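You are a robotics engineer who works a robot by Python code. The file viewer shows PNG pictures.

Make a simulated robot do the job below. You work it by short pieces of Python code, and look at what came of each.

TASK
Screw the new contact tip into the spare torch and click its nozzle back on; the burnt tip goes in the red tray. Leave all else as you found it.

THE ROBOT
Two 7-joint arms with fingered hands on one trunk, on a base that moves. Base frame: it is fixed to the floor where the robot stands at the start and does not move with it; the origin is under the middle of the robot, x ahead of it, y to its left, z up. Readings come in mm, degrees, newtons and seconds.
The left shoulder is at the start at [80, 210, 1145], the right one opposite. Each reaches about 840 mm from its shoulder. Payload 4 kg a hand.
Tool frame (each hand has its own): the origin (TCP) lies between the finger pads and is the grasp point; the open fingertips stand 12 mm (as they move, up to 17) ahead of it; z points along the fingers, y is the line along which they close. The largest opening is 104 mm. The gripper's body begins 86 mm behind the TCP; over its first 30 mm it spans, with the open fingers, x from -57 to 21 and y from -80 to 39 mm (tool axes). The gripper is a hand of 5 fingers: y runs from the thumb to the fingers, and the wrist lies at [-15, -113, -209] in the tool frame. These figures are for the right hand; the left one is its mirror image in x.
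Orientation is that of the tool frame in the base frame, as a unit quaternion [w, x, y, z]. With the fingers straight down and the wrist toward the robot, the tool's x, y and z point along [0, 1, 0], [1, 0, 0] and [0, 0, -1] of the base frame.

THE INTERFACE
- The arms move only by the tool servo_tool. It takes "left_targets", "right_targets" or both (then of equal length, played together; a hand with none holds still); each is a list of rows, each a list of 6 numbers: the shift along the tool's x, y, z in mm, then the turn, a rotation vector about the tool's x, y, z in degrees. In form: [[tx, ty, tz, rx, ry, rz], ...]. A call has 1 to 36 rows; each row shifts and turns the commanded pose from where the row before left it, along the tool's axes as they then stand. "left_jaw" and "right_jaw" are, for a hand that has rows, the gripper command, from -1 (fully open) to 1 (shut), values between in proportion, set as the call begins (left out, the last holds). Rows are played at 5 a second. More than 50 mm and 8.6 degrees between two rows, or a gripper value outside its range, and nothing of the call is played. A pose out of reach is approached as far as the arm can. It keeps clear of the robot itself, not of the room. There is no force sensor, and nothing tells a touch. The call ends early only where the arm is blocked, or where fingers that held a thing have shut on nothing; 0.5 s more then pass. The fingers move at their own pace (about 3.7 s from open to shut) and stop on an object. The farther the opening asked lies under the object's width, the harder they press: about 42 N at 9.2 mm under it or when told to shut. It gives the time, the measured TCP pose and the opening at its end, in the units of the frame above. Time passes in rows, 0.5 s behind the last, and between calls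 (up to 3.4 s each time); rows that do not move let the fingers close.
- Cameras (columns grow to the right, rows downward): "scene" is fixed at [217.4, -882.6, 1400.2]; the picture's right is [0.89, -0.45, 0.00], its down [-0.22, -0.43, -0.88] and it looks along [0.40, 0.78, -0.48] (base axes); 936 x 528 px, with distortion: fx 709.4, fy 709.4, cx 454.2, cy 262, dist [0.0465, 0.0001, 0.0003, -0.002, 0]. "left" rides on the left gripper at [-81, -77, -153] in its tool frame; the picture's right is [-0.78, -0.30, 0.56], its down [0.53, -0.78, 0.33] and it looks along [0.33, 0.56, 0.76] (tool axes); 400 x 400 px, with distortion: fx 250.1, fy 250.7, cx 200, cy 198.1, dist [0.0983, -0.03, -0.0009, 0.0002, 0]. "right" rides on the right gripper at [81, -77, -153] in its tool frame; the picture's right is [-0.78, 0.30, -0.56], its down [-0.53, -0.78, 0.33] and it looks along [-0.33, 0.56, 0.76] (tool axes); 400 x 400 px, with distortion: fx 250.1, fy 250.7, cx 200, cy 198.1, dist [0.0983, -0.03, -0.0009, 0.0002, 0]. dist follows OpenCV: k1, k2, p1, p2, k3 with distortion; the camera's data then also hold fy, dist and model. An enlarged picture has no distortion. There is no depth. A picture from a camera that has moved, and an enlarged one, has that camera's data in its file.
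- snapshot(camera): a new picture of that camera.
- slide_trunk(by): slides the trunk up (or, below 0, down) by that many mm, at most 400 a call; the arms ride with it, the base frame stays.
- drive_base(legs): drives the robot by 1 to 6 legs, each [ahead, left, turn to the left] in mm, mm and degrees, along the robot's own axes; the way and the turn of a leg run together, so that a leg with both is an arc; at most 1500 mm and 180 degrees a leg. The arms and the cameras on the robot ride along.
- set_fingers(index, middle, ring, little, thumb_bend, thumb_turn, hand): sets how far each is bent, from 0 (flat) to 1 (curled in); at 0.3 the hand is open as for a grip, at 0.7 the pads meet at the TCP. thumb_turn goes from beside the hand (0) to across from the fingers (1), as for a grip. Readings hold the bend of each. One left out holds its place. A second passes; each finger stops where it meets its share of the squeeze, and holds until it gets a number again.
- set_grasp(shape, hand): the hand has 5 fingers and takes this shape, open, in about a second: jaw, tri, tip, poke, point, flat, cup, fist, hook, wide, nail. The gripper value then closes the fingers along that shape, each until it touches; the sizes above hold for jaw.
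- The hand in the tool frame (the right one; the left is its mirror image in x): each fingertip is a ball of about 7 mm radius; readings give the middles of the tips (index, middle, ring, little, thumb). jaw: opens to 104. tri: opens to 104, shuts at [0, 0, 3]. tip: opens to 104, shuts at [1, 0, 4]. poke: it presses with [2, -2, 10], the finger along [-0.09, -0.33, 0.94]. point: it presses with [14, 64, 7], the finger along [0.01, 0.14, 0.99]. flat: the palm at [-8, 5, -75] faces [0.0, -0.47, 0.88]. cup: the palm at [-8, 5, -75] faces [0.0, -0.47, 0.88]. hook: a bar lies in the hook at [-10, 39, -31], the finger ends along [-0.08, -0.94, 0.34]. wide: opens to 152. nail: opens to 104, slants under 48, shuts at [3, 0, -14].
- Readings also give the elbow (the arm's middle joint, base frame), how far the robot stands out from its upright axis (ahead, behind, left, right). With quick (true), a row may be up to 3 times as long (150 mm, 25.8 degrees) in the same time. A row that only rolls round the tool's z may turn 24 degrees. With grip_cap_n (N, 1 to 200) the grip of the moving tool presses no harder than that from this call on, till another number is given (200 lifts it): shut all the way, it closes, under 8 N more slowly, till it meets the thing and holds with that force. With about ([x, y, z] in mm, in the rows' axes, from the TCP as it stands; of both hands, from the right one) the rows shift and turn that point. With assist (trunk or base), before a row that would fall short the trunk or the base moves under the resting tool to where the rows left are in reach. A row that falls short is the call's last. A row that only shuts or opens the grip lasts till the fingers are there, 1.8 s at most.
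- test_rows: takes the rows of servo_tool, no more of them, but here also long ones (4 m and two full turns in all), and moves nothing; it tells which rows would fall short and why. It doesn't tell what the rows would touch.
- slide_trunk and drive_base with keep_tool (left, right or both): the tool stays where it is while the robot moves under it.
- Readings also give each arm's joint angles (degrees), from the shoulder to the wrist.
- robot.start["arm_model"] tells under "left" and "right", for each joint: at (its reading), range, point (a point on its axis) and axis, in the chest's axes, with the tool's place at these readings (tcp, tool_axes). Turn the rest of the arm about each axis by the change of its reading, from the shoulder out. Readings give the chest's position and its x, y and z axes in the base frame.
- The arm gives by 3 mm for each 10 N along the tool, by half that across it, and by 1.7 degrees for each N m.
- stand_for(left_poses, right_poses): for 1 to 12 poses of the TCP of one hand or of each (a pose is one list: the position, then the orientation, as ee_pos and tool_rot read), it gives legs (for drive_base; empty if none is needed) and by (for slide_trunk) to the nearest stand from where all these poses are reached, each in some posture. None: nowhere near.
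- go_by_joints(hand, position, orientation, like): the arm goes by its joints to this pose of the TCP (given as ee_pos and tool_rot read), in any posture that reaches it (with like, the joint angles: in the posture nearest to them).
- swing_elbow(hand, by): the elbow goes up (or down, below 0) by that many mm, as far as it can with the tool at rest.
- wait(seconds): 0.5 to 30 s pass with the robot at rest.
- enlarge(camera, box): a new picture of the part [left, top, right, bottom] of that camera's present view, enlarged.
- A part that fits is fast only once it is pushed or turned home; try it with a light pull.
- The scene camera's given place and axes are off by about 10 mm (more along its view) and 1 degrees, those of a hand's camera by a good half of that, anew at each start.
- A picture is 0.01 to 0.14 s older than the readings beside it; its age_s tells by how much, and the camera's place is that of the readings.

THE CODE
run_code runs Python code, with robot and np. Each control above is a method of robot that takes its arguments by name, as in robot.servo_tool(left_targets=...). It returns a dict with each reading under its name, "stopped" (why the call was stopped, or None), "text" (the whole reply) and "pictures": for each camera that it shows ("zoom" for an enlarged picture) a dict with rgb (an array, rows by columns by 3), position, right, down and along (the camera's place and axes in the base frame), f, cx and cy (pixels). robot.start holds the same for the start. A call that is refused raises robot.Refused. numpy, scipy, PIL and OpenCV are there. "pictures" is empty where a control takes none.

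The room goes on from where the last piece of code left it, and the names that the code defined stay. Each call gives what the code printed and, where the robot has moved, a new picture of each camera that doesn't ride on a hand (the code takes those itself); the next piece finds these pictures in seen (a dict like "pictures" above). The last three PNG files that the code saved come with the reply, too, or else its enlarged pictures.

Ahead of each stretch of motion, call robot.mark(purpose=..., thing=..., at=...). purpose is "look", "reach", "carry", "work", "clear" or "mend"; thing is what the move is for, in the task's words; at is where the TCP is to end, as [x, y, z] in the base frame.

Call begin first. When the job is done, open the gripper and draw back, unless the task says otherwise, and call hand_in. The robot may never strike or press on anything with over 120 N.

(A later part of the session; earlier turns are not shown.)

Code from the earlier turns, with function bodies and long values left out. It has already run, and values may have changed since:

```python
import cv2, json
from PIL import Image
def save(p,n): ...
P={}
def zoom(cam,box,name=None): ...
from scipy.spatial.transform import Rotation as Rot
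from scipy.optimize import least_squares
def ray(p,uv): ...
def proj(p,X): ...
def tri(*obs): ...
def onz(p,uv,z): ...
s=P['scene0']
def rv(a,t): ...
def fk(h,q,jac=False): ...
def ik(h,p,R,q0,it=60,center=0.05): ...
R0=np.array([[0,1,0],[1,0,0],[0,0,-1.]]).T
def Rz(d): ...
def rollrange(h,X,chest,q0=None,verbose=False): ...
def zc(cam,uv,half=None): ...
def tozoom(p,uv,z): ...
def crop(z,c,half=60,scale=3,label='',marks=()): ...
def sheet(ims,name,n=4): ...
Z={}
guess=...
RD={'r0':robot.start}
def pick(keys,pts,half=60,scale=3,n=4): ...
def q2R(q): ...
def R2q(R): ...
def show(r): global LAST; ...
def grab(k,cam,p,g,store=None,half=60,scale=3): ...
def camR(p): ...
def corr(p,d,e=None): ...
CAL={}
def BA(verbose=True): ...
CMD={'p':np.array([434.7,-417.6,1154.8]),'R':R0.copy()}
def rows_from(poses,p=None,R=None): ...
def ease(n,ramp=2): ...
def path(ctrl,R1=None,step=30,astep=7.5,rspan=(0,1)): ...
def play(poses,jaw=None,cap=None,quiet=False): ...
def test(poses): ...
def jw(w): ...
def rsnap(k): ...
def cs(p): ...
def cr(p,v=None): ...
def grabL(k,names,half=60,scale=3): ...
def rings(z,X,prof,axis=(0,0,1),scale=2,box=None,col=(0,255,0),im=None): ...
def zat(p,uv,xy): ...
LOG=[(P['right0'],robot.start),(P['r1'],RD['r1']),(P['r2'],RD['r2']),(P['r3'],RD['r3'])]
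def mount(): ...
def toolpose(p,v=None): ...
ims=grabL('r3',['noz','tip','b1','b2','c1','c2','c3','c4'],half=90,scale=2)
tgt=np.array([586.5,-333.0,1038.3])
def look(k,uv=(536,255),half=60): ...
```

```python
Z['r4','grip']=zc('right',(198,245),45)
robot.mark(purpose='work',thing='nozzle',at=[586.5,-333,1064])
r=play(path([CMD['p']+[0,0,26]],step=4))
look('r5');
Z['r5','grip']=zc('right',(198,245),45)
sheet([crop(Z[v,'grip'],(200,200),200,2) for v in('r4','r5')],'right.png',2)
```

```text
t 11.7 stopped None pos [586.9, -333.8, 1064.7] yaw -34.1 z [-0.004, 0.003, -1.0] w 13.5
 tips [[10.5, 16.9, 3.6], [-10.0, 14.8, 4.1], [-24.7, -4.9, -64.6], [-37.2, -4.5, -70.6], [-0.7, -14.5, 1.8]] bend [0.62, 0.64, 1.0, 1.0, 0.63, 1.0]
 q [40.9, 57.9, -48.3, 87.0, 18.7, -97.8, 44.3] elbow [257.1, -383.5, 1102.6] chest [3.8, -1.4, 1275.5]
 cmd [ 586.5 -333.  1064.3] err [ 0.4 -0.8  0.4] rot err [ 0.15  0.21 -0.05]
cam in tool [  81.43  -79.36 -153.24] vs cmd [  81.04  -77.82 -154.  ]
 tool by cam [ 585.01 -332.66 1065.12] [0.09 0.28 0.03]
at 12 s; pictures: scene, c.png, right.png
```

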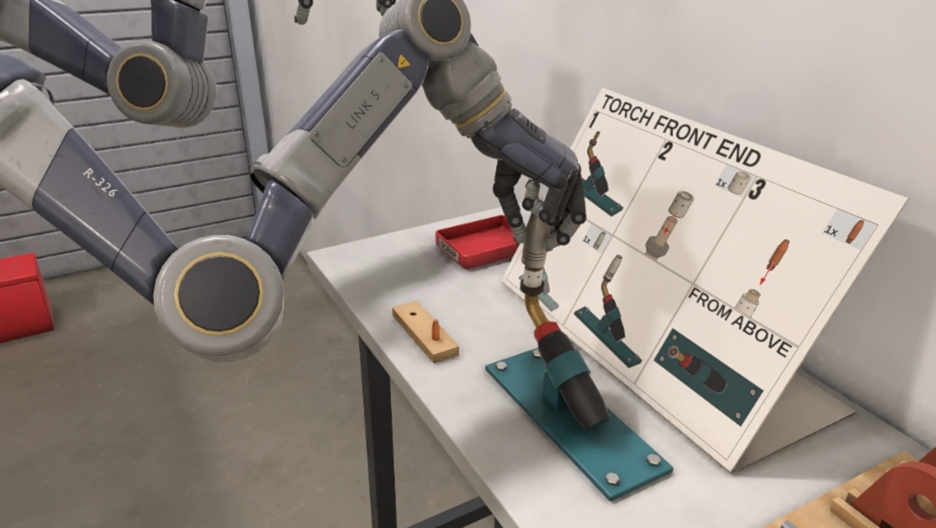

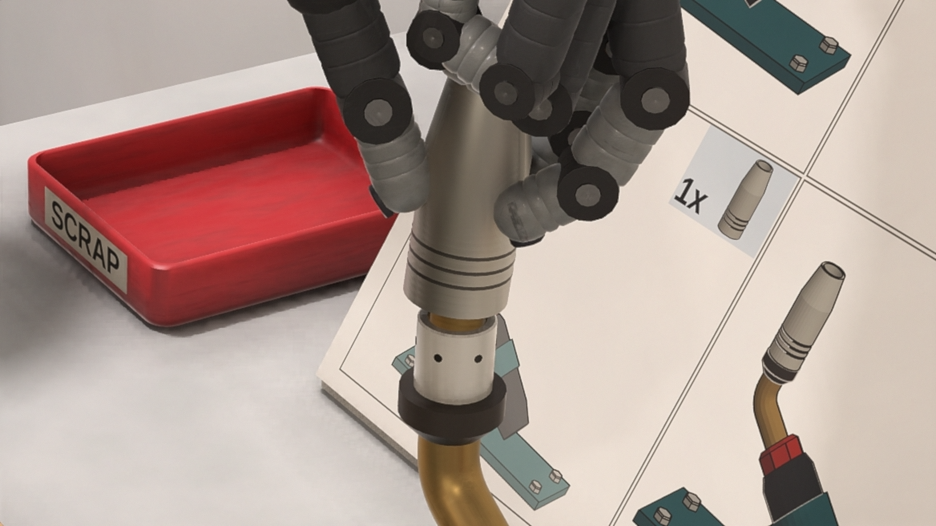

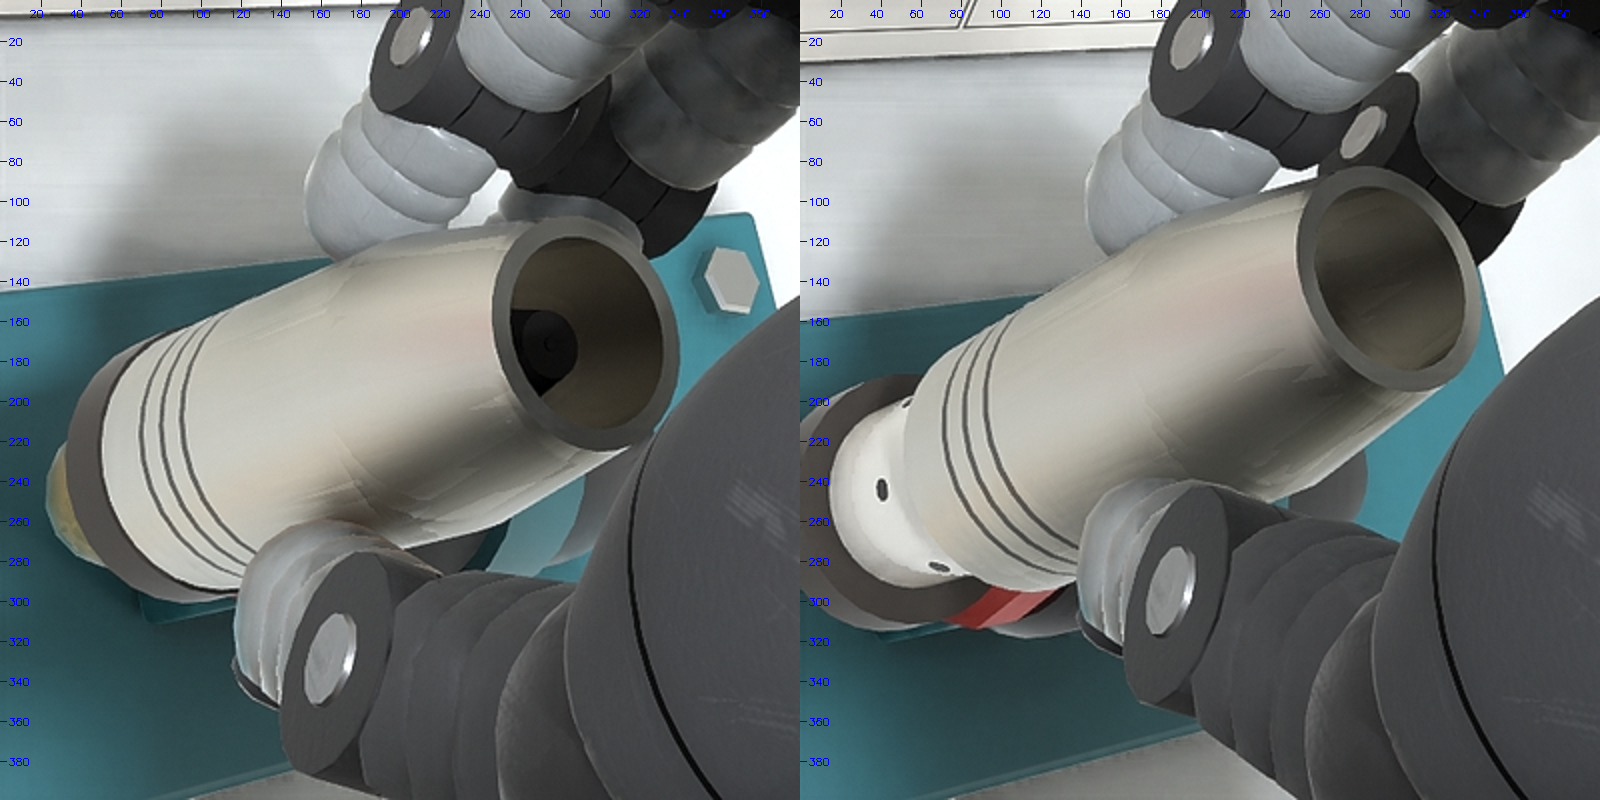

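```python
def fitaxis(cons,X0,a0=(0,0,1),prior=30,verbose=True):
    a0=np.array(a0,float)
    def ax(x): a=a0+np.array([x[3],x[4],0])/57.3;return a/np.linalg.norm(a)
    def f(x):
        X=x[:3];a=ax(x);res=[]
        for c in cons:
            o,d=ray(c[1],c[2])
            if c[0]=='pt': res+=list(np.cross(X+a*c[3]-o,d))
            elif c[0]=='sil': n=np.cross(d,a);n/=np.linalg.norm(n);res.append(abs((X-o)@n)-c[3])
            elif c[0]=='mid': n=np.cross(d,a);n/=np.linalg.norm(n);res.append((X-o)@n)
            elif c[0]=='ring': C=X+a*c[3];t=(C-o)@a/(d@a);res.append((np.linalg.norm(o+t*d-C)-c[4])*0.7)
        return np.r_[res,x[3:]/prior*0.15,(X-X0)*0.002]
    o=least_squares(f,np.r_[X0,0,0])
    if verbose: print('X',o.x[:3],'tilt x,y deg',np.degrees(ax(o.x)[:2]),'sd',0.15*np.sqrt(np.diag(np.linalg.inv(o.jac.T@o.jac))),'res',o.fun[:-5])
    return o.x[:3],ax(o.x)
zs=cs(Z['s','r5']);zr=cr(Z['r5','grip'])
RN=12.9
cons=[('pt',zr,(294,139.5),0)]+[('sil',zr,u,RN) for u in[(105,156),(175,116),(230,250)]]+[('sil',zs,u,RN) for u in[(405,290),(411,235),(509,295),(514,255)]]+[('ring',zs,(457,319),-60,RN),('ring',zr,(52,215),-60,RN)]
X,a=fitaxis(cons,np.array([588,-335,1092.]))
NP=[(0,9.4),(0,7.5),(-20,RN),(-60,RN)]
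Image.fromarray(np.hstack([rings(zs,X,NP,a,box=(340,0,600,400)),rings(zr,X,NP,a)])).save('a.png')
t,R=toolpose(P['r5']);print(R.T@(X-t),R.T@a,'bottom',X-60*a)
```

```text
X [ 589.22 -333.72 1092.42] tilt x,y deg [3.29 0.26] sd [0.13 0.19 0.1  0.19 0.26] res [ 0.03 -0.04  0.04 -0.41 -0.3  -0.18 -0.32 -0.33 -0.14 -0.14 -0.13  0.48]
[  1.44   3.95 -27.33] [ 0.03  0.04 -1.  ] bottom [ 585.78 -333.99 1032.52]
at 12 s; pictures: a.png
```

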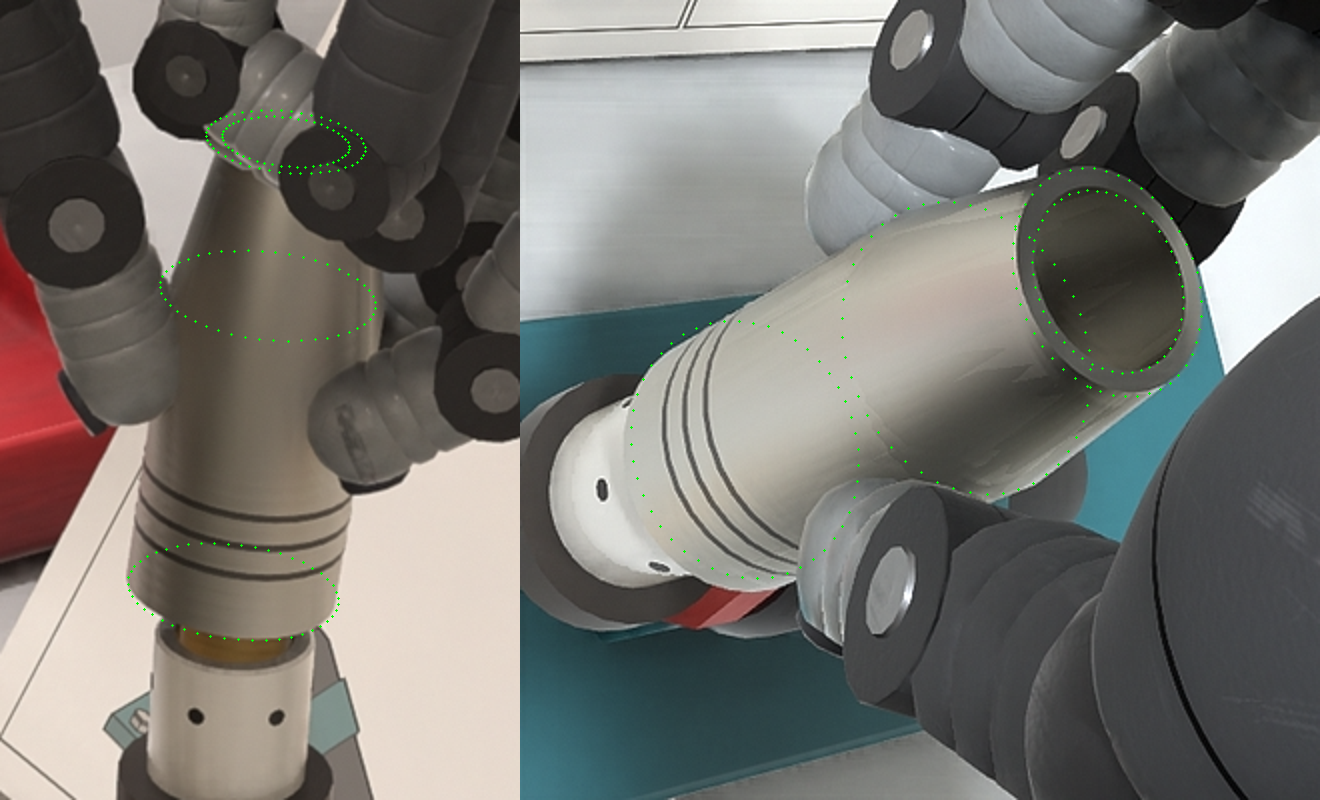

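```python
RN=12.65
def poly(pts,R1=None,step=30,astep=7.5,rad=25,rspan=(0,1),v0=None,v1=None):
    "polyline from the commanded pose with rounded corners; speed ramps at the ends"
    pts=[CMD['p']]+[np.array(c,float) for c in pts];R1=CMD['R'] if R1 is None else R1
    rad=[rad]*len(pts) if np.isscalar(rad) else [0]+list(rad)
    B=[pts[0]]
    for i in range(1,len(pts)-1):
        a,b,c=pts[i-1:i+2];l1=np.linalg.norm(a-b);l2=np.linalg.norm(c-b)
        p0=b+(a-b)/l1*min(rad[i],l1*(1 if i==1 else .5));p2=b+(c-b)/l2*min(rad[i],l2*(1 if i==len(pts)-2 else .5))
        B+=[(1-t)**2*p0+2*t*(1-t)*b+t*t*p2 for t in np.linspace(0,1,20)]
    B=np.array(B+[pts[-1]]);sl=np.r_[0,np.cumsum(np.linalg.norm(np.diff(B,axis=0),axis=1)+1e-7)];Lg=sl[-1]
    w=Rot.from_matrix(R1@CMD['R'].T).as_rotvec();ang=np.degrees(np.linalg.norm(w))
    step=min(step,astep*Lg*(rspan[1]-rspan[0])/max(ang,1e-6))
    v0=v0 or step/3;v1=v1 or step/3
    ss=np.linspace(0,Lg,400);v=np.minimum(step,np.minimum(np.sqrt(v0**2+2*6*ss),np.sqrt(v1**2+2*6*(Lg-ss))))
    tt=np.r_[0,np.cumsum(np.diff(ss)/v[1:])];n=int(np.ceil(tt[-1]));u=np.interp(np.arange(1,n+1)/n*tt[-1],tt,ss)
    return [(np.array([np.interp(a,sl,B[:,j]) for j in range(3)]),Rot.from_rotvec(w*np.clip((a/Lg-rspan[0])/(rspan[1]-rspan[0]),0,1)).as_matrix()@CMD['R']) for a in u]
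def upright(a):
    c=np.cross(a,[0,0,1.]);return Rot.from_rotvec(c/max(np.linalg.norm(c),1e-9)*np.arcsin(np.linalg.norm(c))).as_matrix()
TZ=882.3
bt=CMD['R'].T@(X-60*a-CMD['p'])
R1=upright(a)@CMD['R']
PARK=np.array([600,-190,TZ]);end=PARK+[0,0,7]-R1@bt
ps=poly([[586.5,-333,1118],[end[0],end[1],1090],end],R1,step=36,rad=[18,70],rspan=(0,.4),v0=8,v1=6)
print(len(ps),end);test(ps)
robot.mark(purpose='carry',thing='nozzle',at=(end-[0,0,7]).tolist())
r=play(ps)
look('r6',tuple(proj(cs(s),PARK+[0,0,30])),44);Z['r6','grip']=zc('right',(198,245),45)
t,R=toolpose(P['r6']);a1=np.array([0,0,1.]);X1=PARK+[0,0,67]
Image.fromarray(np.hstack([rings(cs(Z['s','r6']),X1,NP,a1,box=(320,60,620,460)),rings(cr(Z['r6','grip']),X1,NP,a1)])).save('a.png')
```

```text
14 [ 598.89 -189.15  921.07]
every row is in reach
right fingertips at the last pose, as now bent (base frame): [[619.0, -191.0, 918.0], [606.0, -206.0, 918.0], [578.0, -208.0, 985.0], [571.0, -218.0, 990.0], [587.0, -183.0, 919.0]]
t 14.3 stopped stopped in row 12 (right hand): the held thing left the tool; the commanded pose is now the measured one pos [601.6, -190.9, 960.0] yaw -34.1 z [0.055, 0.011, -0.998] w 0.1
 tips [[8.9, 3.8, 4.1], [-8.1, 8.8, 5.7], [-24.9, -7.0, -55.6], [-36.5, -8.9, -62.8], [-2.7, -2.7, 1.8]] bend [0.7, 0.67, 0.96, 0.97, 0.7, 1.0]
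 q [26.3, 47.9, -59.6, 82.4, 5.7, -89.4, 66.3] elbow [267.2, -320.6, 1065.8] chest [3.9, -1.0, 1275.3]
 cmd [ 598.89 -189.15  921.07] err [ 2.71 -1.75 38.93] rot err [ 0.38  0.13 -0.04]
time: 14.3
left_ee_pos: [519.4, 30.4, 1237.5]
left_tool_rot: [-0.001, 0.707, 0.707, -0.001]
left_width: 103.7
left_shape: jaw
left_bend: [0.3, 0.3, 0.3, 0.3, 0.3, 0.97]
left_fingertips: [[-6.7, 58.3, 2.6], [11.3, 59.7, 4.1], [28.3, 59.4, -0.2], [42.7, 57.5, -19.6], [0.4, -59.5, 1.9]]
left_joint angles: [-43.8, 74.2, 22.2, 88.8, -44.5, -115.6, -5.5]
left_elbow: [280.6, 8.9, 1176.6]
right_ee_pos: [601.6, -190.9, 960.0]
right_tool_rot: [0.008, 0.883, 0.469, 0.027]
right_width: 0.1
right_shape: tri
right_bend: [0.7, 0.67, 0.96, 0.97, 0.7, 1.0]
right_fingertips: [[8.9, 3.8, 4.1], [-8.1, 8.8, 5.7], [-24.9, -7.0, -55.6], [-36.5, -8.9, -62.8], [-2.7, -2.7, 1.8]]
right_joint angles: [26.3, 47.9, -59.6, 82.4, 5.7, -89.4, 66.3]
right_elbow: [267.2, -320.6, 1065.8]
right joints allow a turn about the tool's z of: [100.0, -160.0]
trunk travel left (down, up): [-650.0, 190.0]
robot x, y, heading: [-1.1, -0.1, 0.1]
stands out: [641.0, 270.0, 300.0, 397.0]
chest position: [3.9, -1.0, 1275.3]
chest axes: [[1.0, 0.0001, -0.003], [0.0, 1.0, 0.0009], [0.003, -0.0009, 1.0]]
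stopped in row 12 (right hand): the held thing left the tool; the commanded pose is now the measured one
cam in tool [  82.2   -76.63 -152.76] vs cmd [  83.08  -70.73 -192.25]
 tool by cam [ 602.45 -190.93  960.19] [ 0.25  0.04 -0.13]
at 15 s; pictures: scene, right.png, c.png, a.png
```

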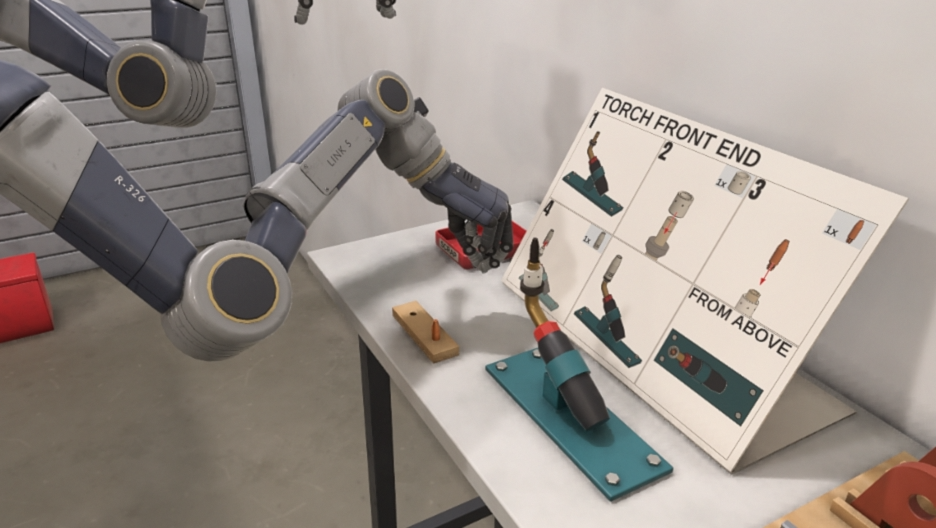

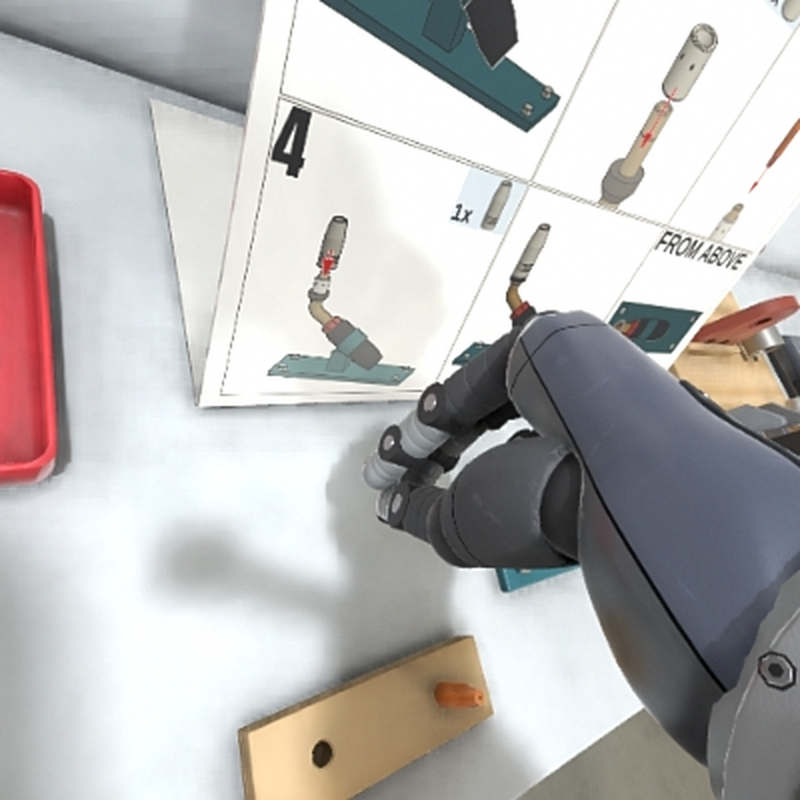

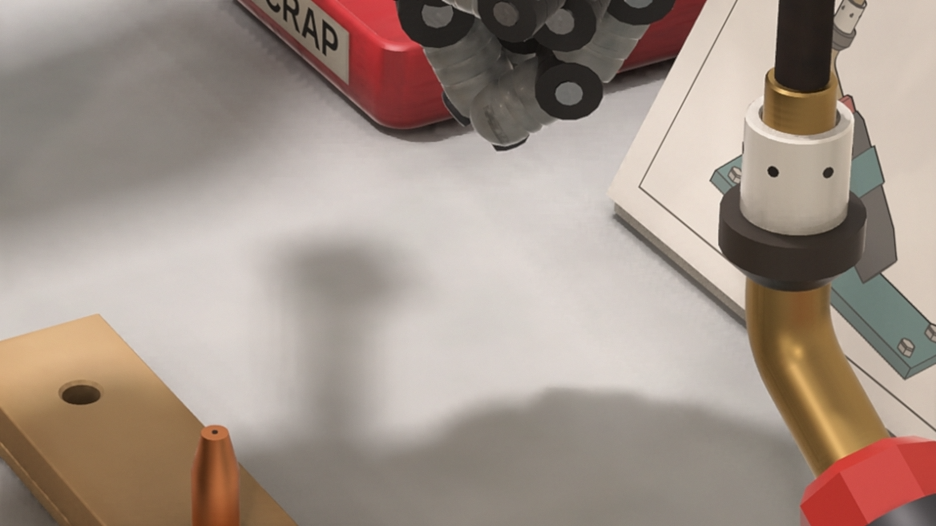

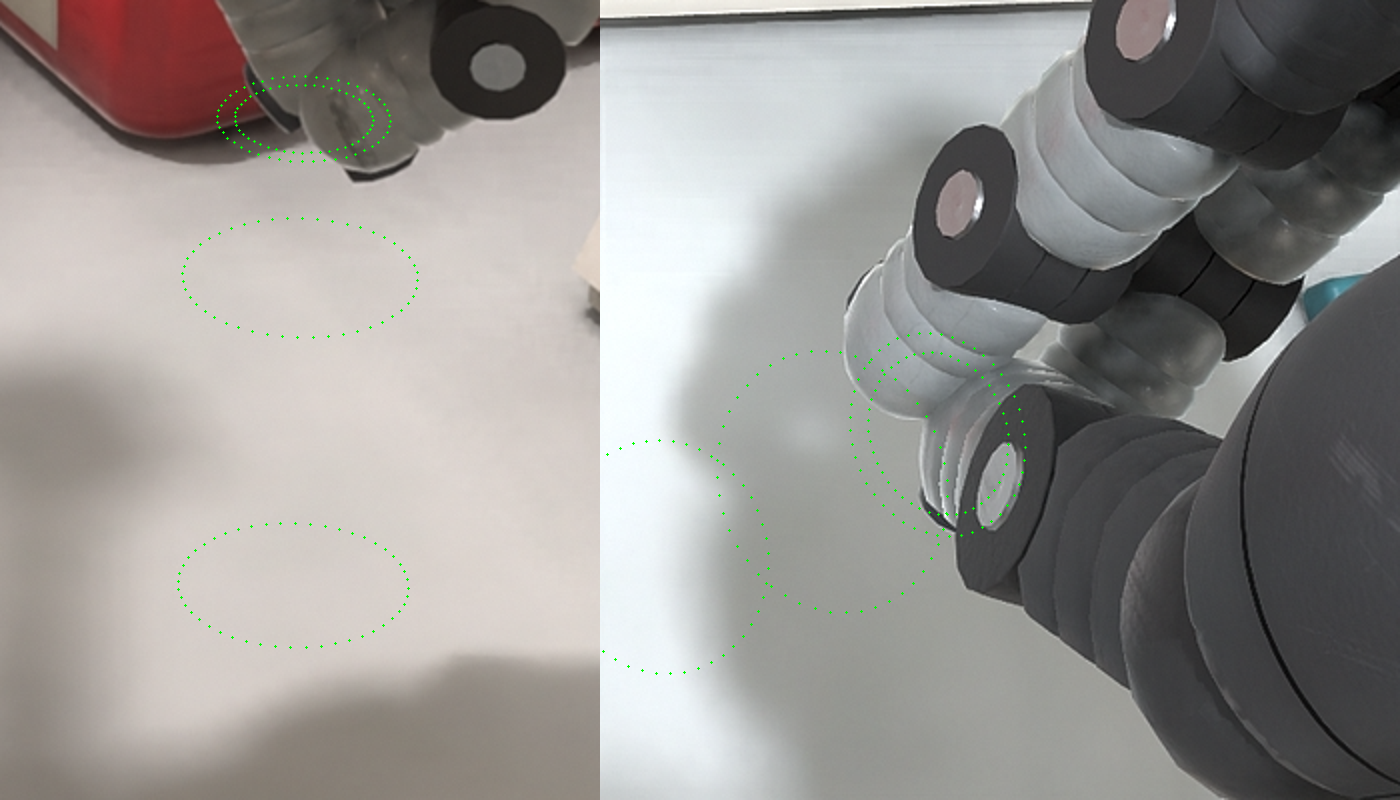

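```python
CMD['p'],CMD['R']=toolpose(P['r6'])
p=robot.snapshot(camera='left')['pictures']['left'];P['l6']=p
Image.fromarray(p['rgb']).resize((800,800),Image.LANCZOS).save('left.png')
zoom('scene',[410,170,560,280],'a')
zoom('scene',[0,220,540,528],'b')
```

```text
a (526, 936, 3) {'position': [217.4, -882.6, 1400.2], 'f': 3391.9, 'cx': 320.7, 'cy': 439.5}
b (526, 936, 3) {'position': [217.4, -882.6, 1400.2], 'f': 1218.0, 'cx': 775.7, 'cy': 72.0}
at 20 s; pictures: left.png, a.png, b.png
```

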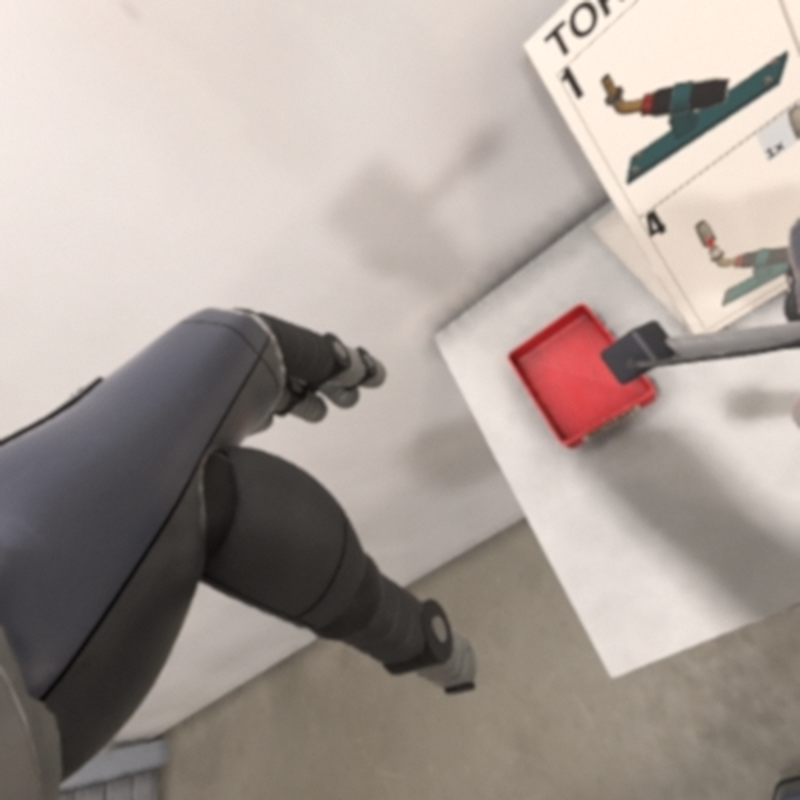

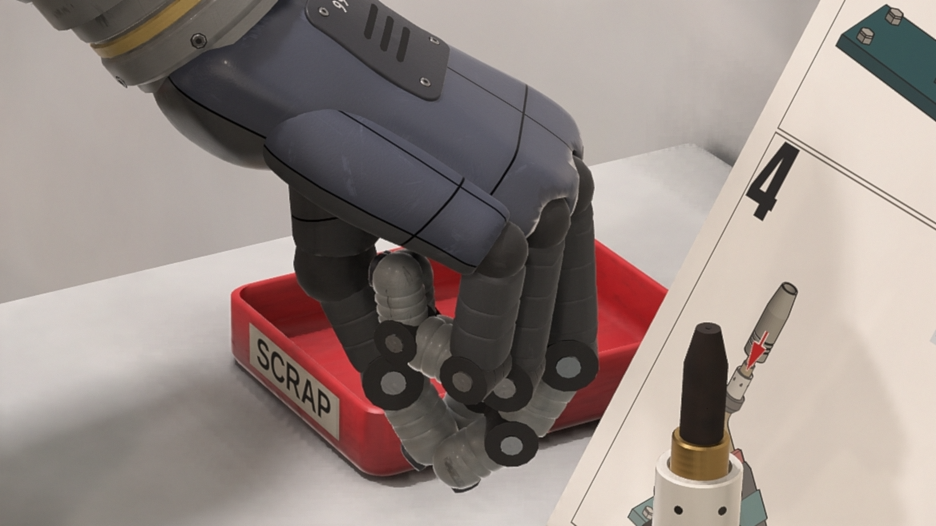

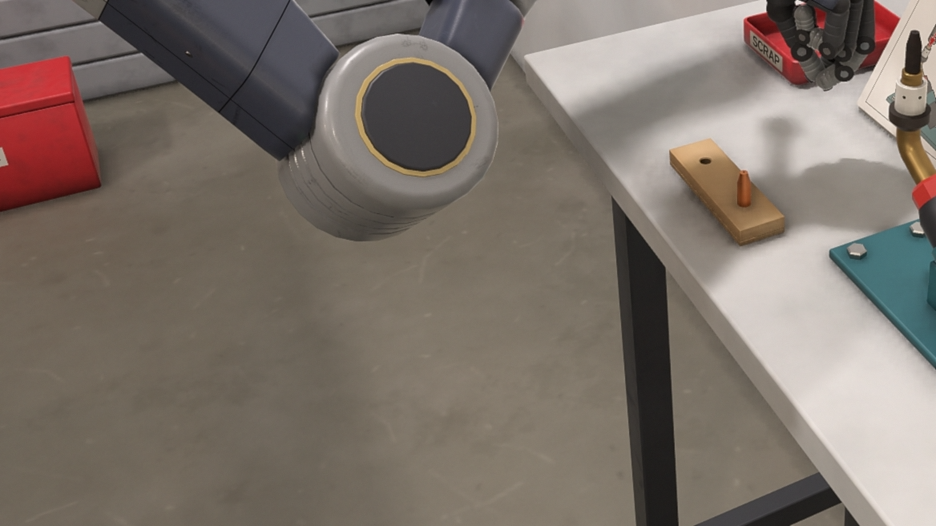

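```python
p=robot.snapshot(camera='scene')['pictures']['scene'];P['s6']=p
Image.fromarray(p['rgb']).resize((1872,1056),Image.LANCZOS).save('a.png')
p=robot.snapshot(camera='right')['pictures']['right']
p2=robot.snapshot(camera='left')['pictures']['left']
Image.fromarray(np.hstack([p['rgb'],p2['rgb']])).resize((1600,800),Image.LANCZOS).save('b.png')
ims=[robot.enlarge(camera='left',box=b)['pictures']['zoom']['rgb'] for b in ([70,270,200,400],[170,255,315,400],[290,290,400,400])]+[robot.enlarge(camera='right',box=b)['pictures']['zoom']['rgb'] for b in ([240,290,350,400],[310,120,400,210],[220,250,320,350])]
sheet(ims,'c.png',3)
```

```text
at 21 s; pictures: a.png, b.png, c.png
```

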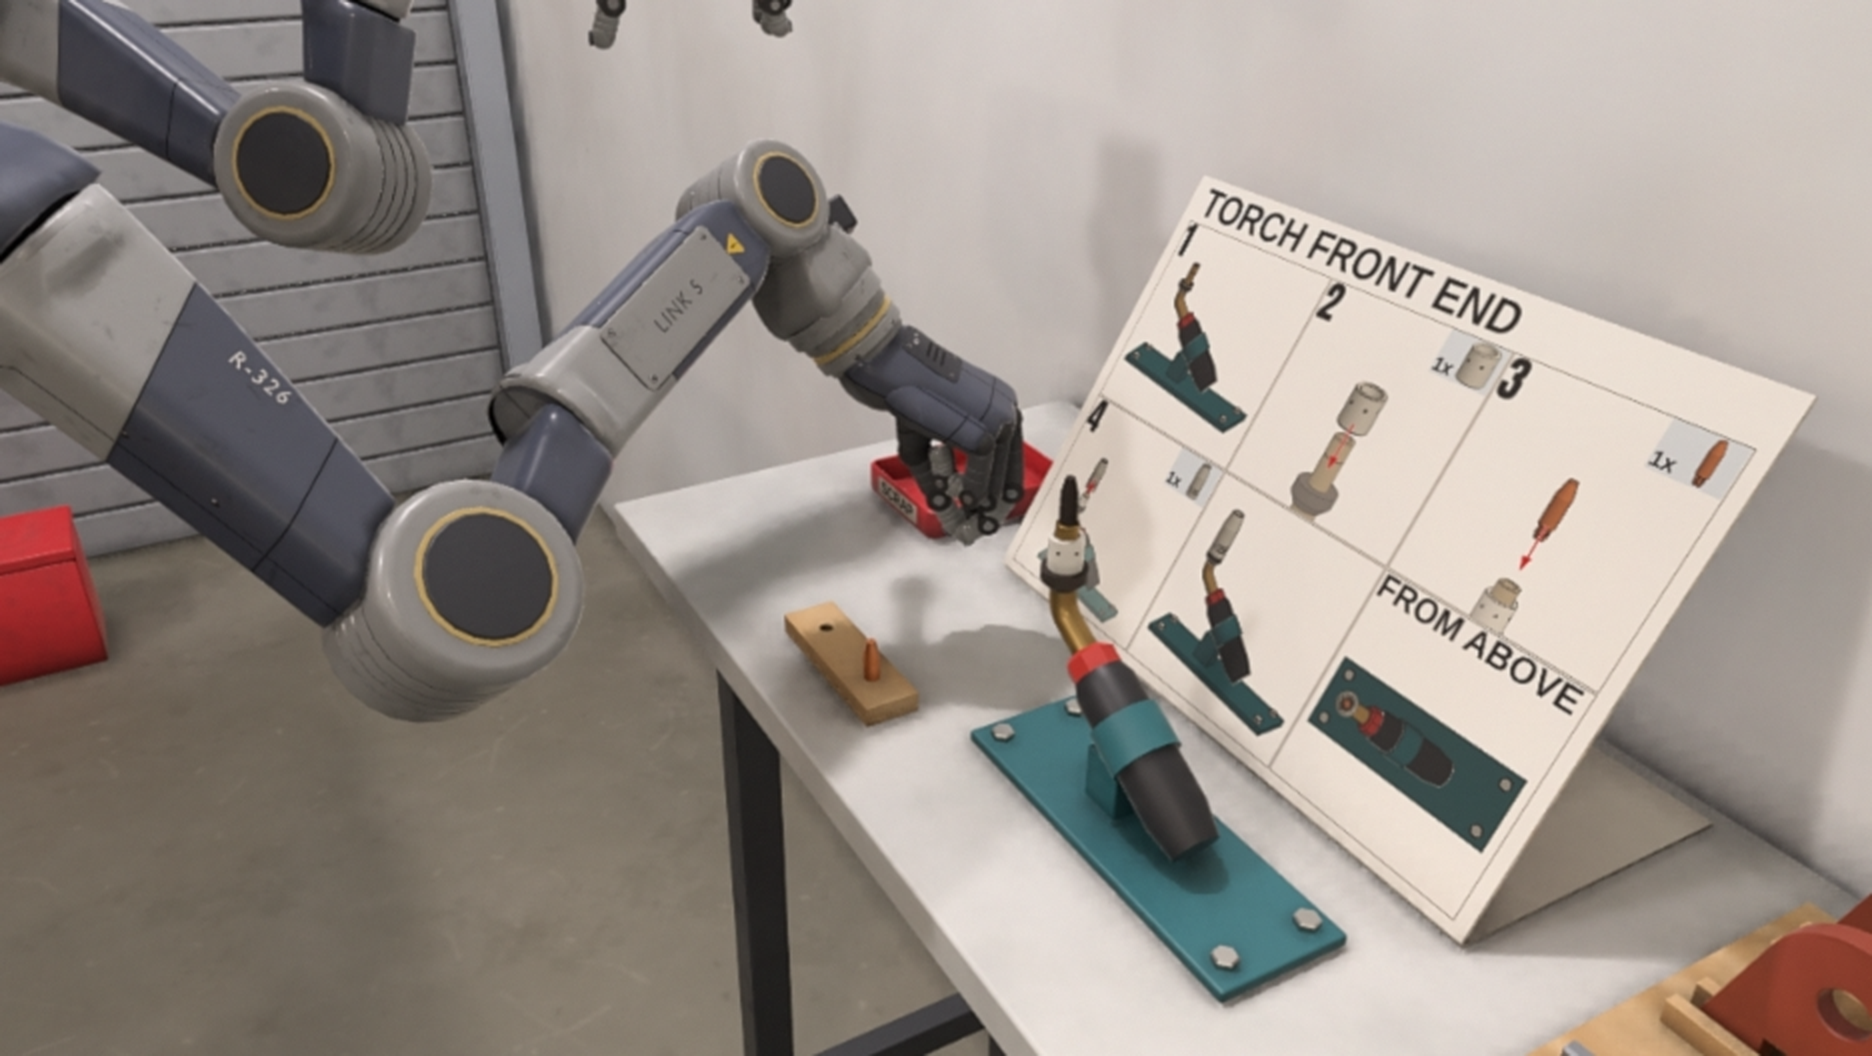

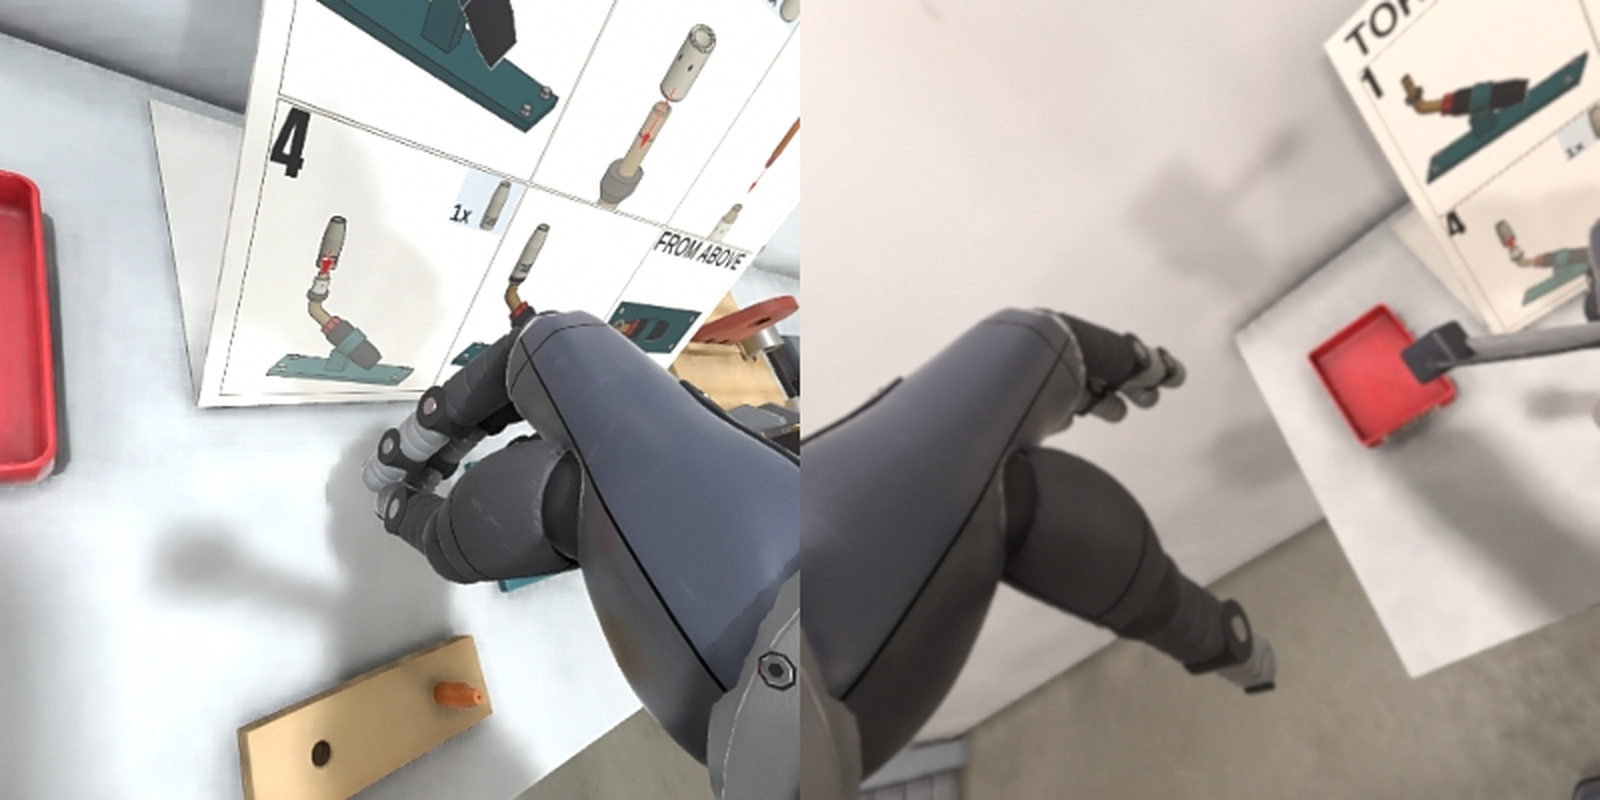

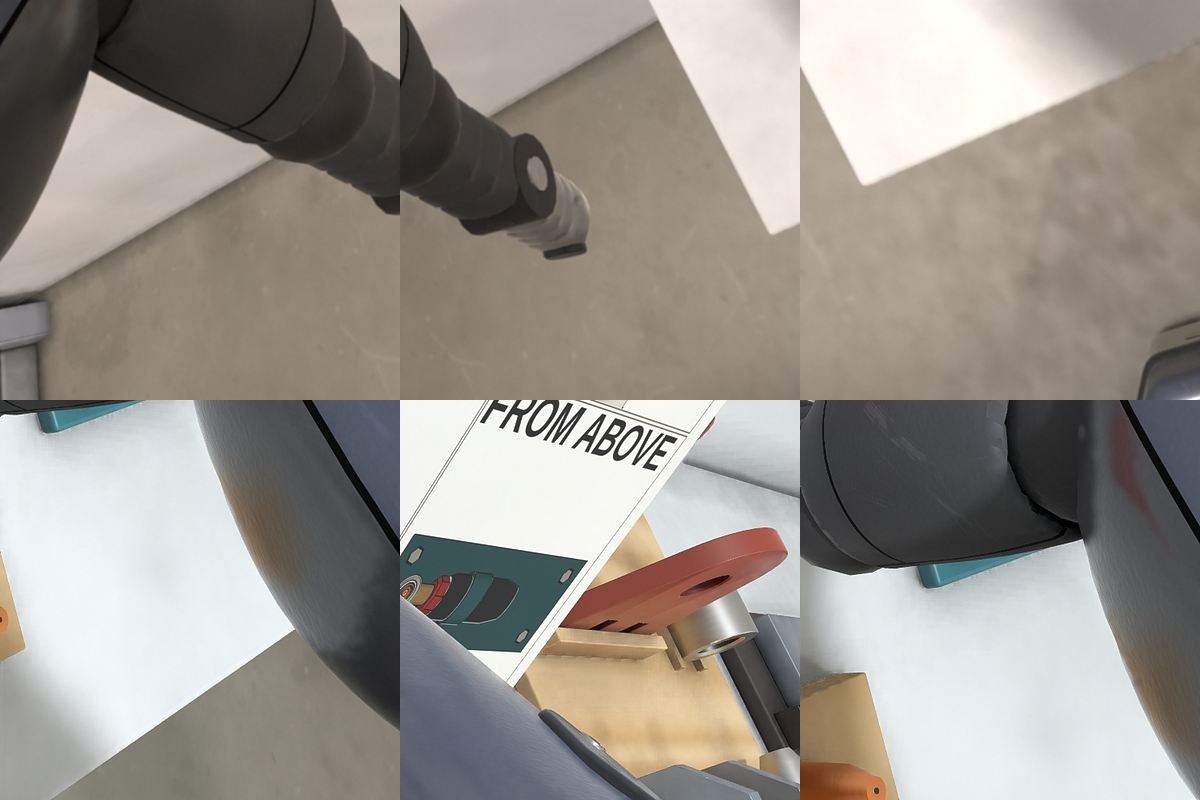

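```python
robot.mark(purpose='mend',thing='nozzle',at=[570,-290,1125])
ps=path([[598,-200,1100],[570,-290,1125]],Rz(-15)@R0,step=35)
r=play(ps,jaw=jw(45))
p=rsnap('r7');LOG.append((p,LAST))
Image.fromarray(p['rgb']).resize((1200,1200),Image.LANCZOS).save('right.png')
```

```text
t 22.7 stopped None pos [569.6, -287.6, 1124.1] yaw -14.7 z [0.001, -0.002, -1.0] w 43.6
 tips [[8.7, 29.7, 4.0], [-9.7, 29.9, 4.3], [-25.0, -7.1, -54.9], [-36.8, -7.8, -62.1], [-0.9, -30.8, 4.6]] bend [0.52, 0.53, 0.95, 0.96, 0.54, 1.0]
 q [40.6, 63.6, -44.9, 93.3, 31.8, -101.4, 31.9] elbow [269.1, -391.3, 1128.0] chest [3.7, -1.4, 1275.1]
 cmd [ 570. -290. 1125.] err [-0.4  2.4 -0.9] rot err [-0.09 -0.07  0.3 ]
cam in tool [  82.32  -75.37 -152.92] vs cmd [  84.33  -77.05 -151.8 ]
at 23 s; pictures: scene, right.png
```

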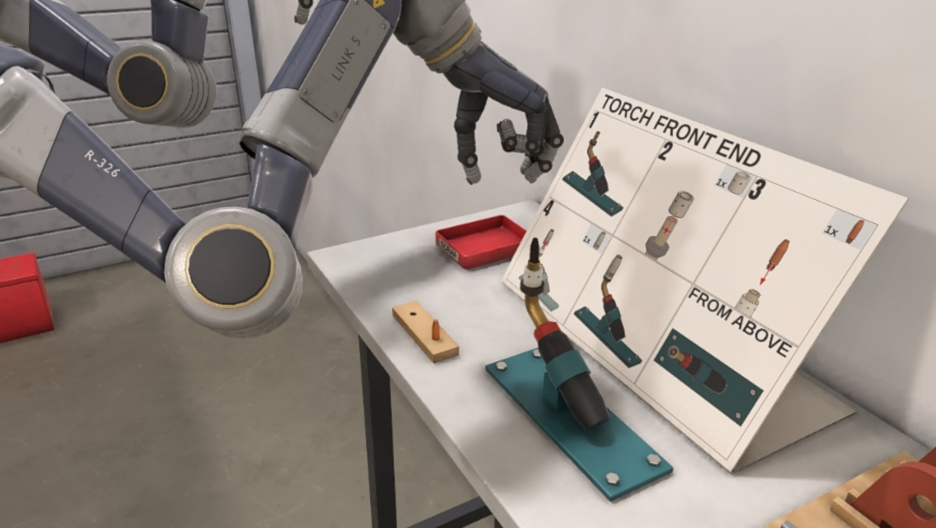

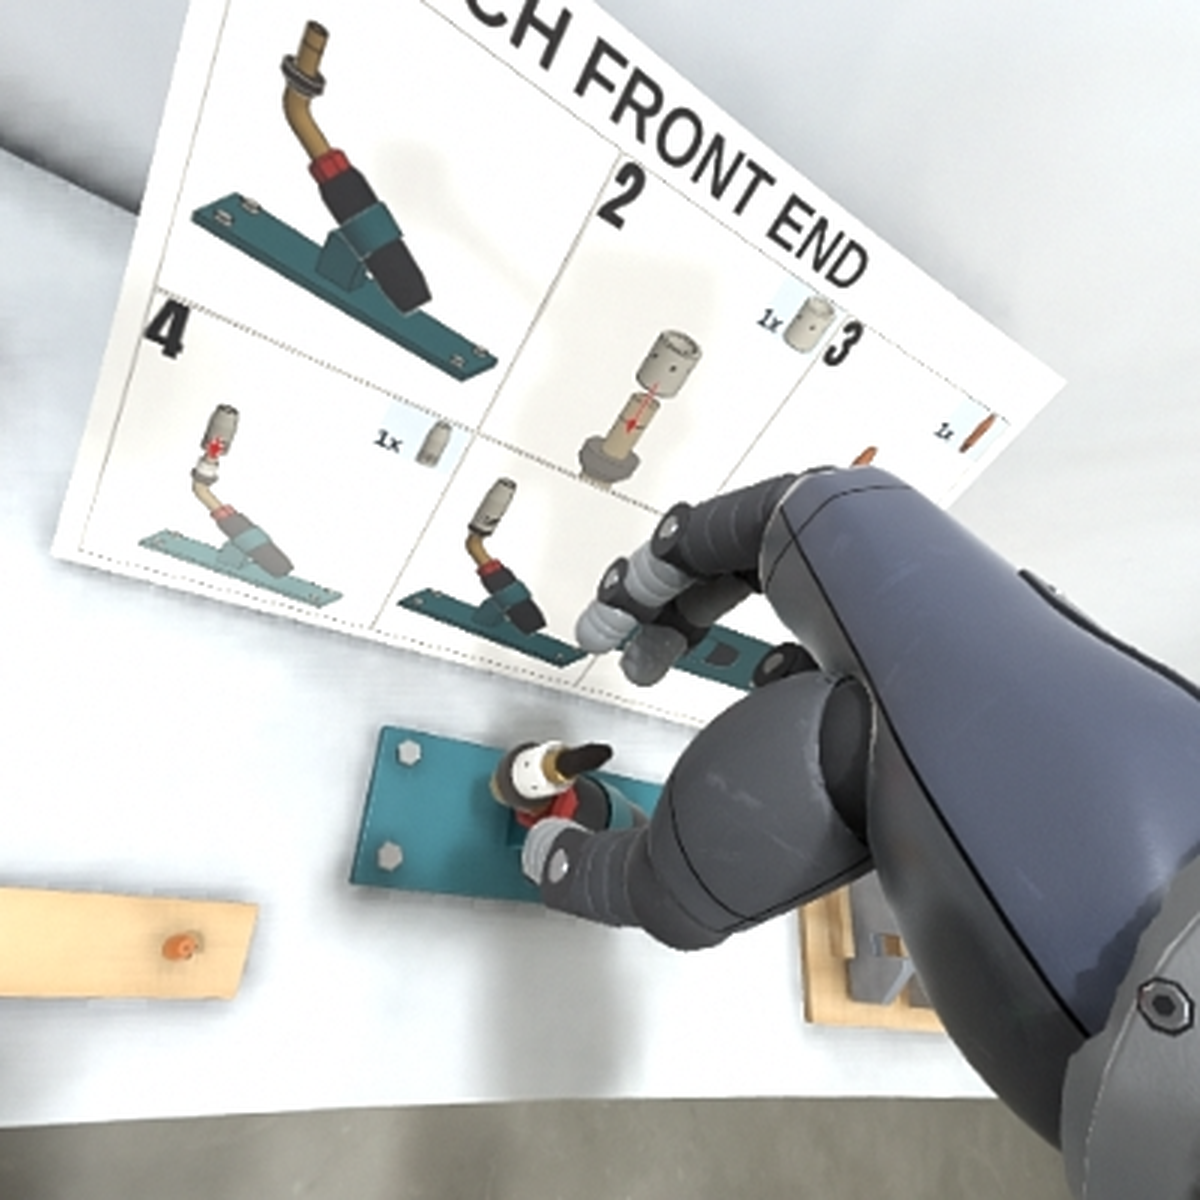

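```python
a=cv2.GaussianBlur(s['rgb'].astype(float),(0,0),1.2);b=cv2.GaussianBlur(seen['scene']['rgb'].astype(float),(0,0),1.2)
d=(b-a*np.median(b/a.clip(1)));Image.fromarray(np.clip(128+d*5,0,255).astype(np.uint8)).resize((1872,1056)).save('a.png')
for uv in[(0,350),(0,527),(370,527),(490,527),(300,260),(400,400)]:print(uv,onz(cs(s),uv,0))
for uv in[(0,399),(0,378),(330,370),(350,399)]:print(uv,onz(cr(P['r7']),uv,0))
zoom('scene',[300,340,560,528],'b');zoom('scene',[700,340,936,528],'c');
```

```text
(0, 350) [-229.08 1499.2     0.  ]
(0, 527) [-201.88  685.47    0.  ]
(370, 527) [576.43 272.66   0.  ]
(490, 527) [835.35 139.92   0.  ]
(300, 260) [ 808.12 1656.61    0.  ]
(400, 400) [825.62 670.08   0.  ]
(0, 399) [ 260.01 -273.2     0.  ]
(0, 378) [ 317.68 -250.51    0.  ]
(330, 370) [  353.06 -2199.96     0.  ]
(350, 399) [  193.18 -2386.28     0.  ]
b (526, 936, 3) {'position': [217.4, -882.6, 1400.2], 'f': 1999.7, 'cx': 535.3, 'cy': -219.1}
c (526, 936, 3) {'position': [217.4, -882.6, 1400.2], 'f': 1997.9, 'cx': -410.6, 'cy': -215.4}
at 23 s; pictures: a.png, b.png, c.png
```

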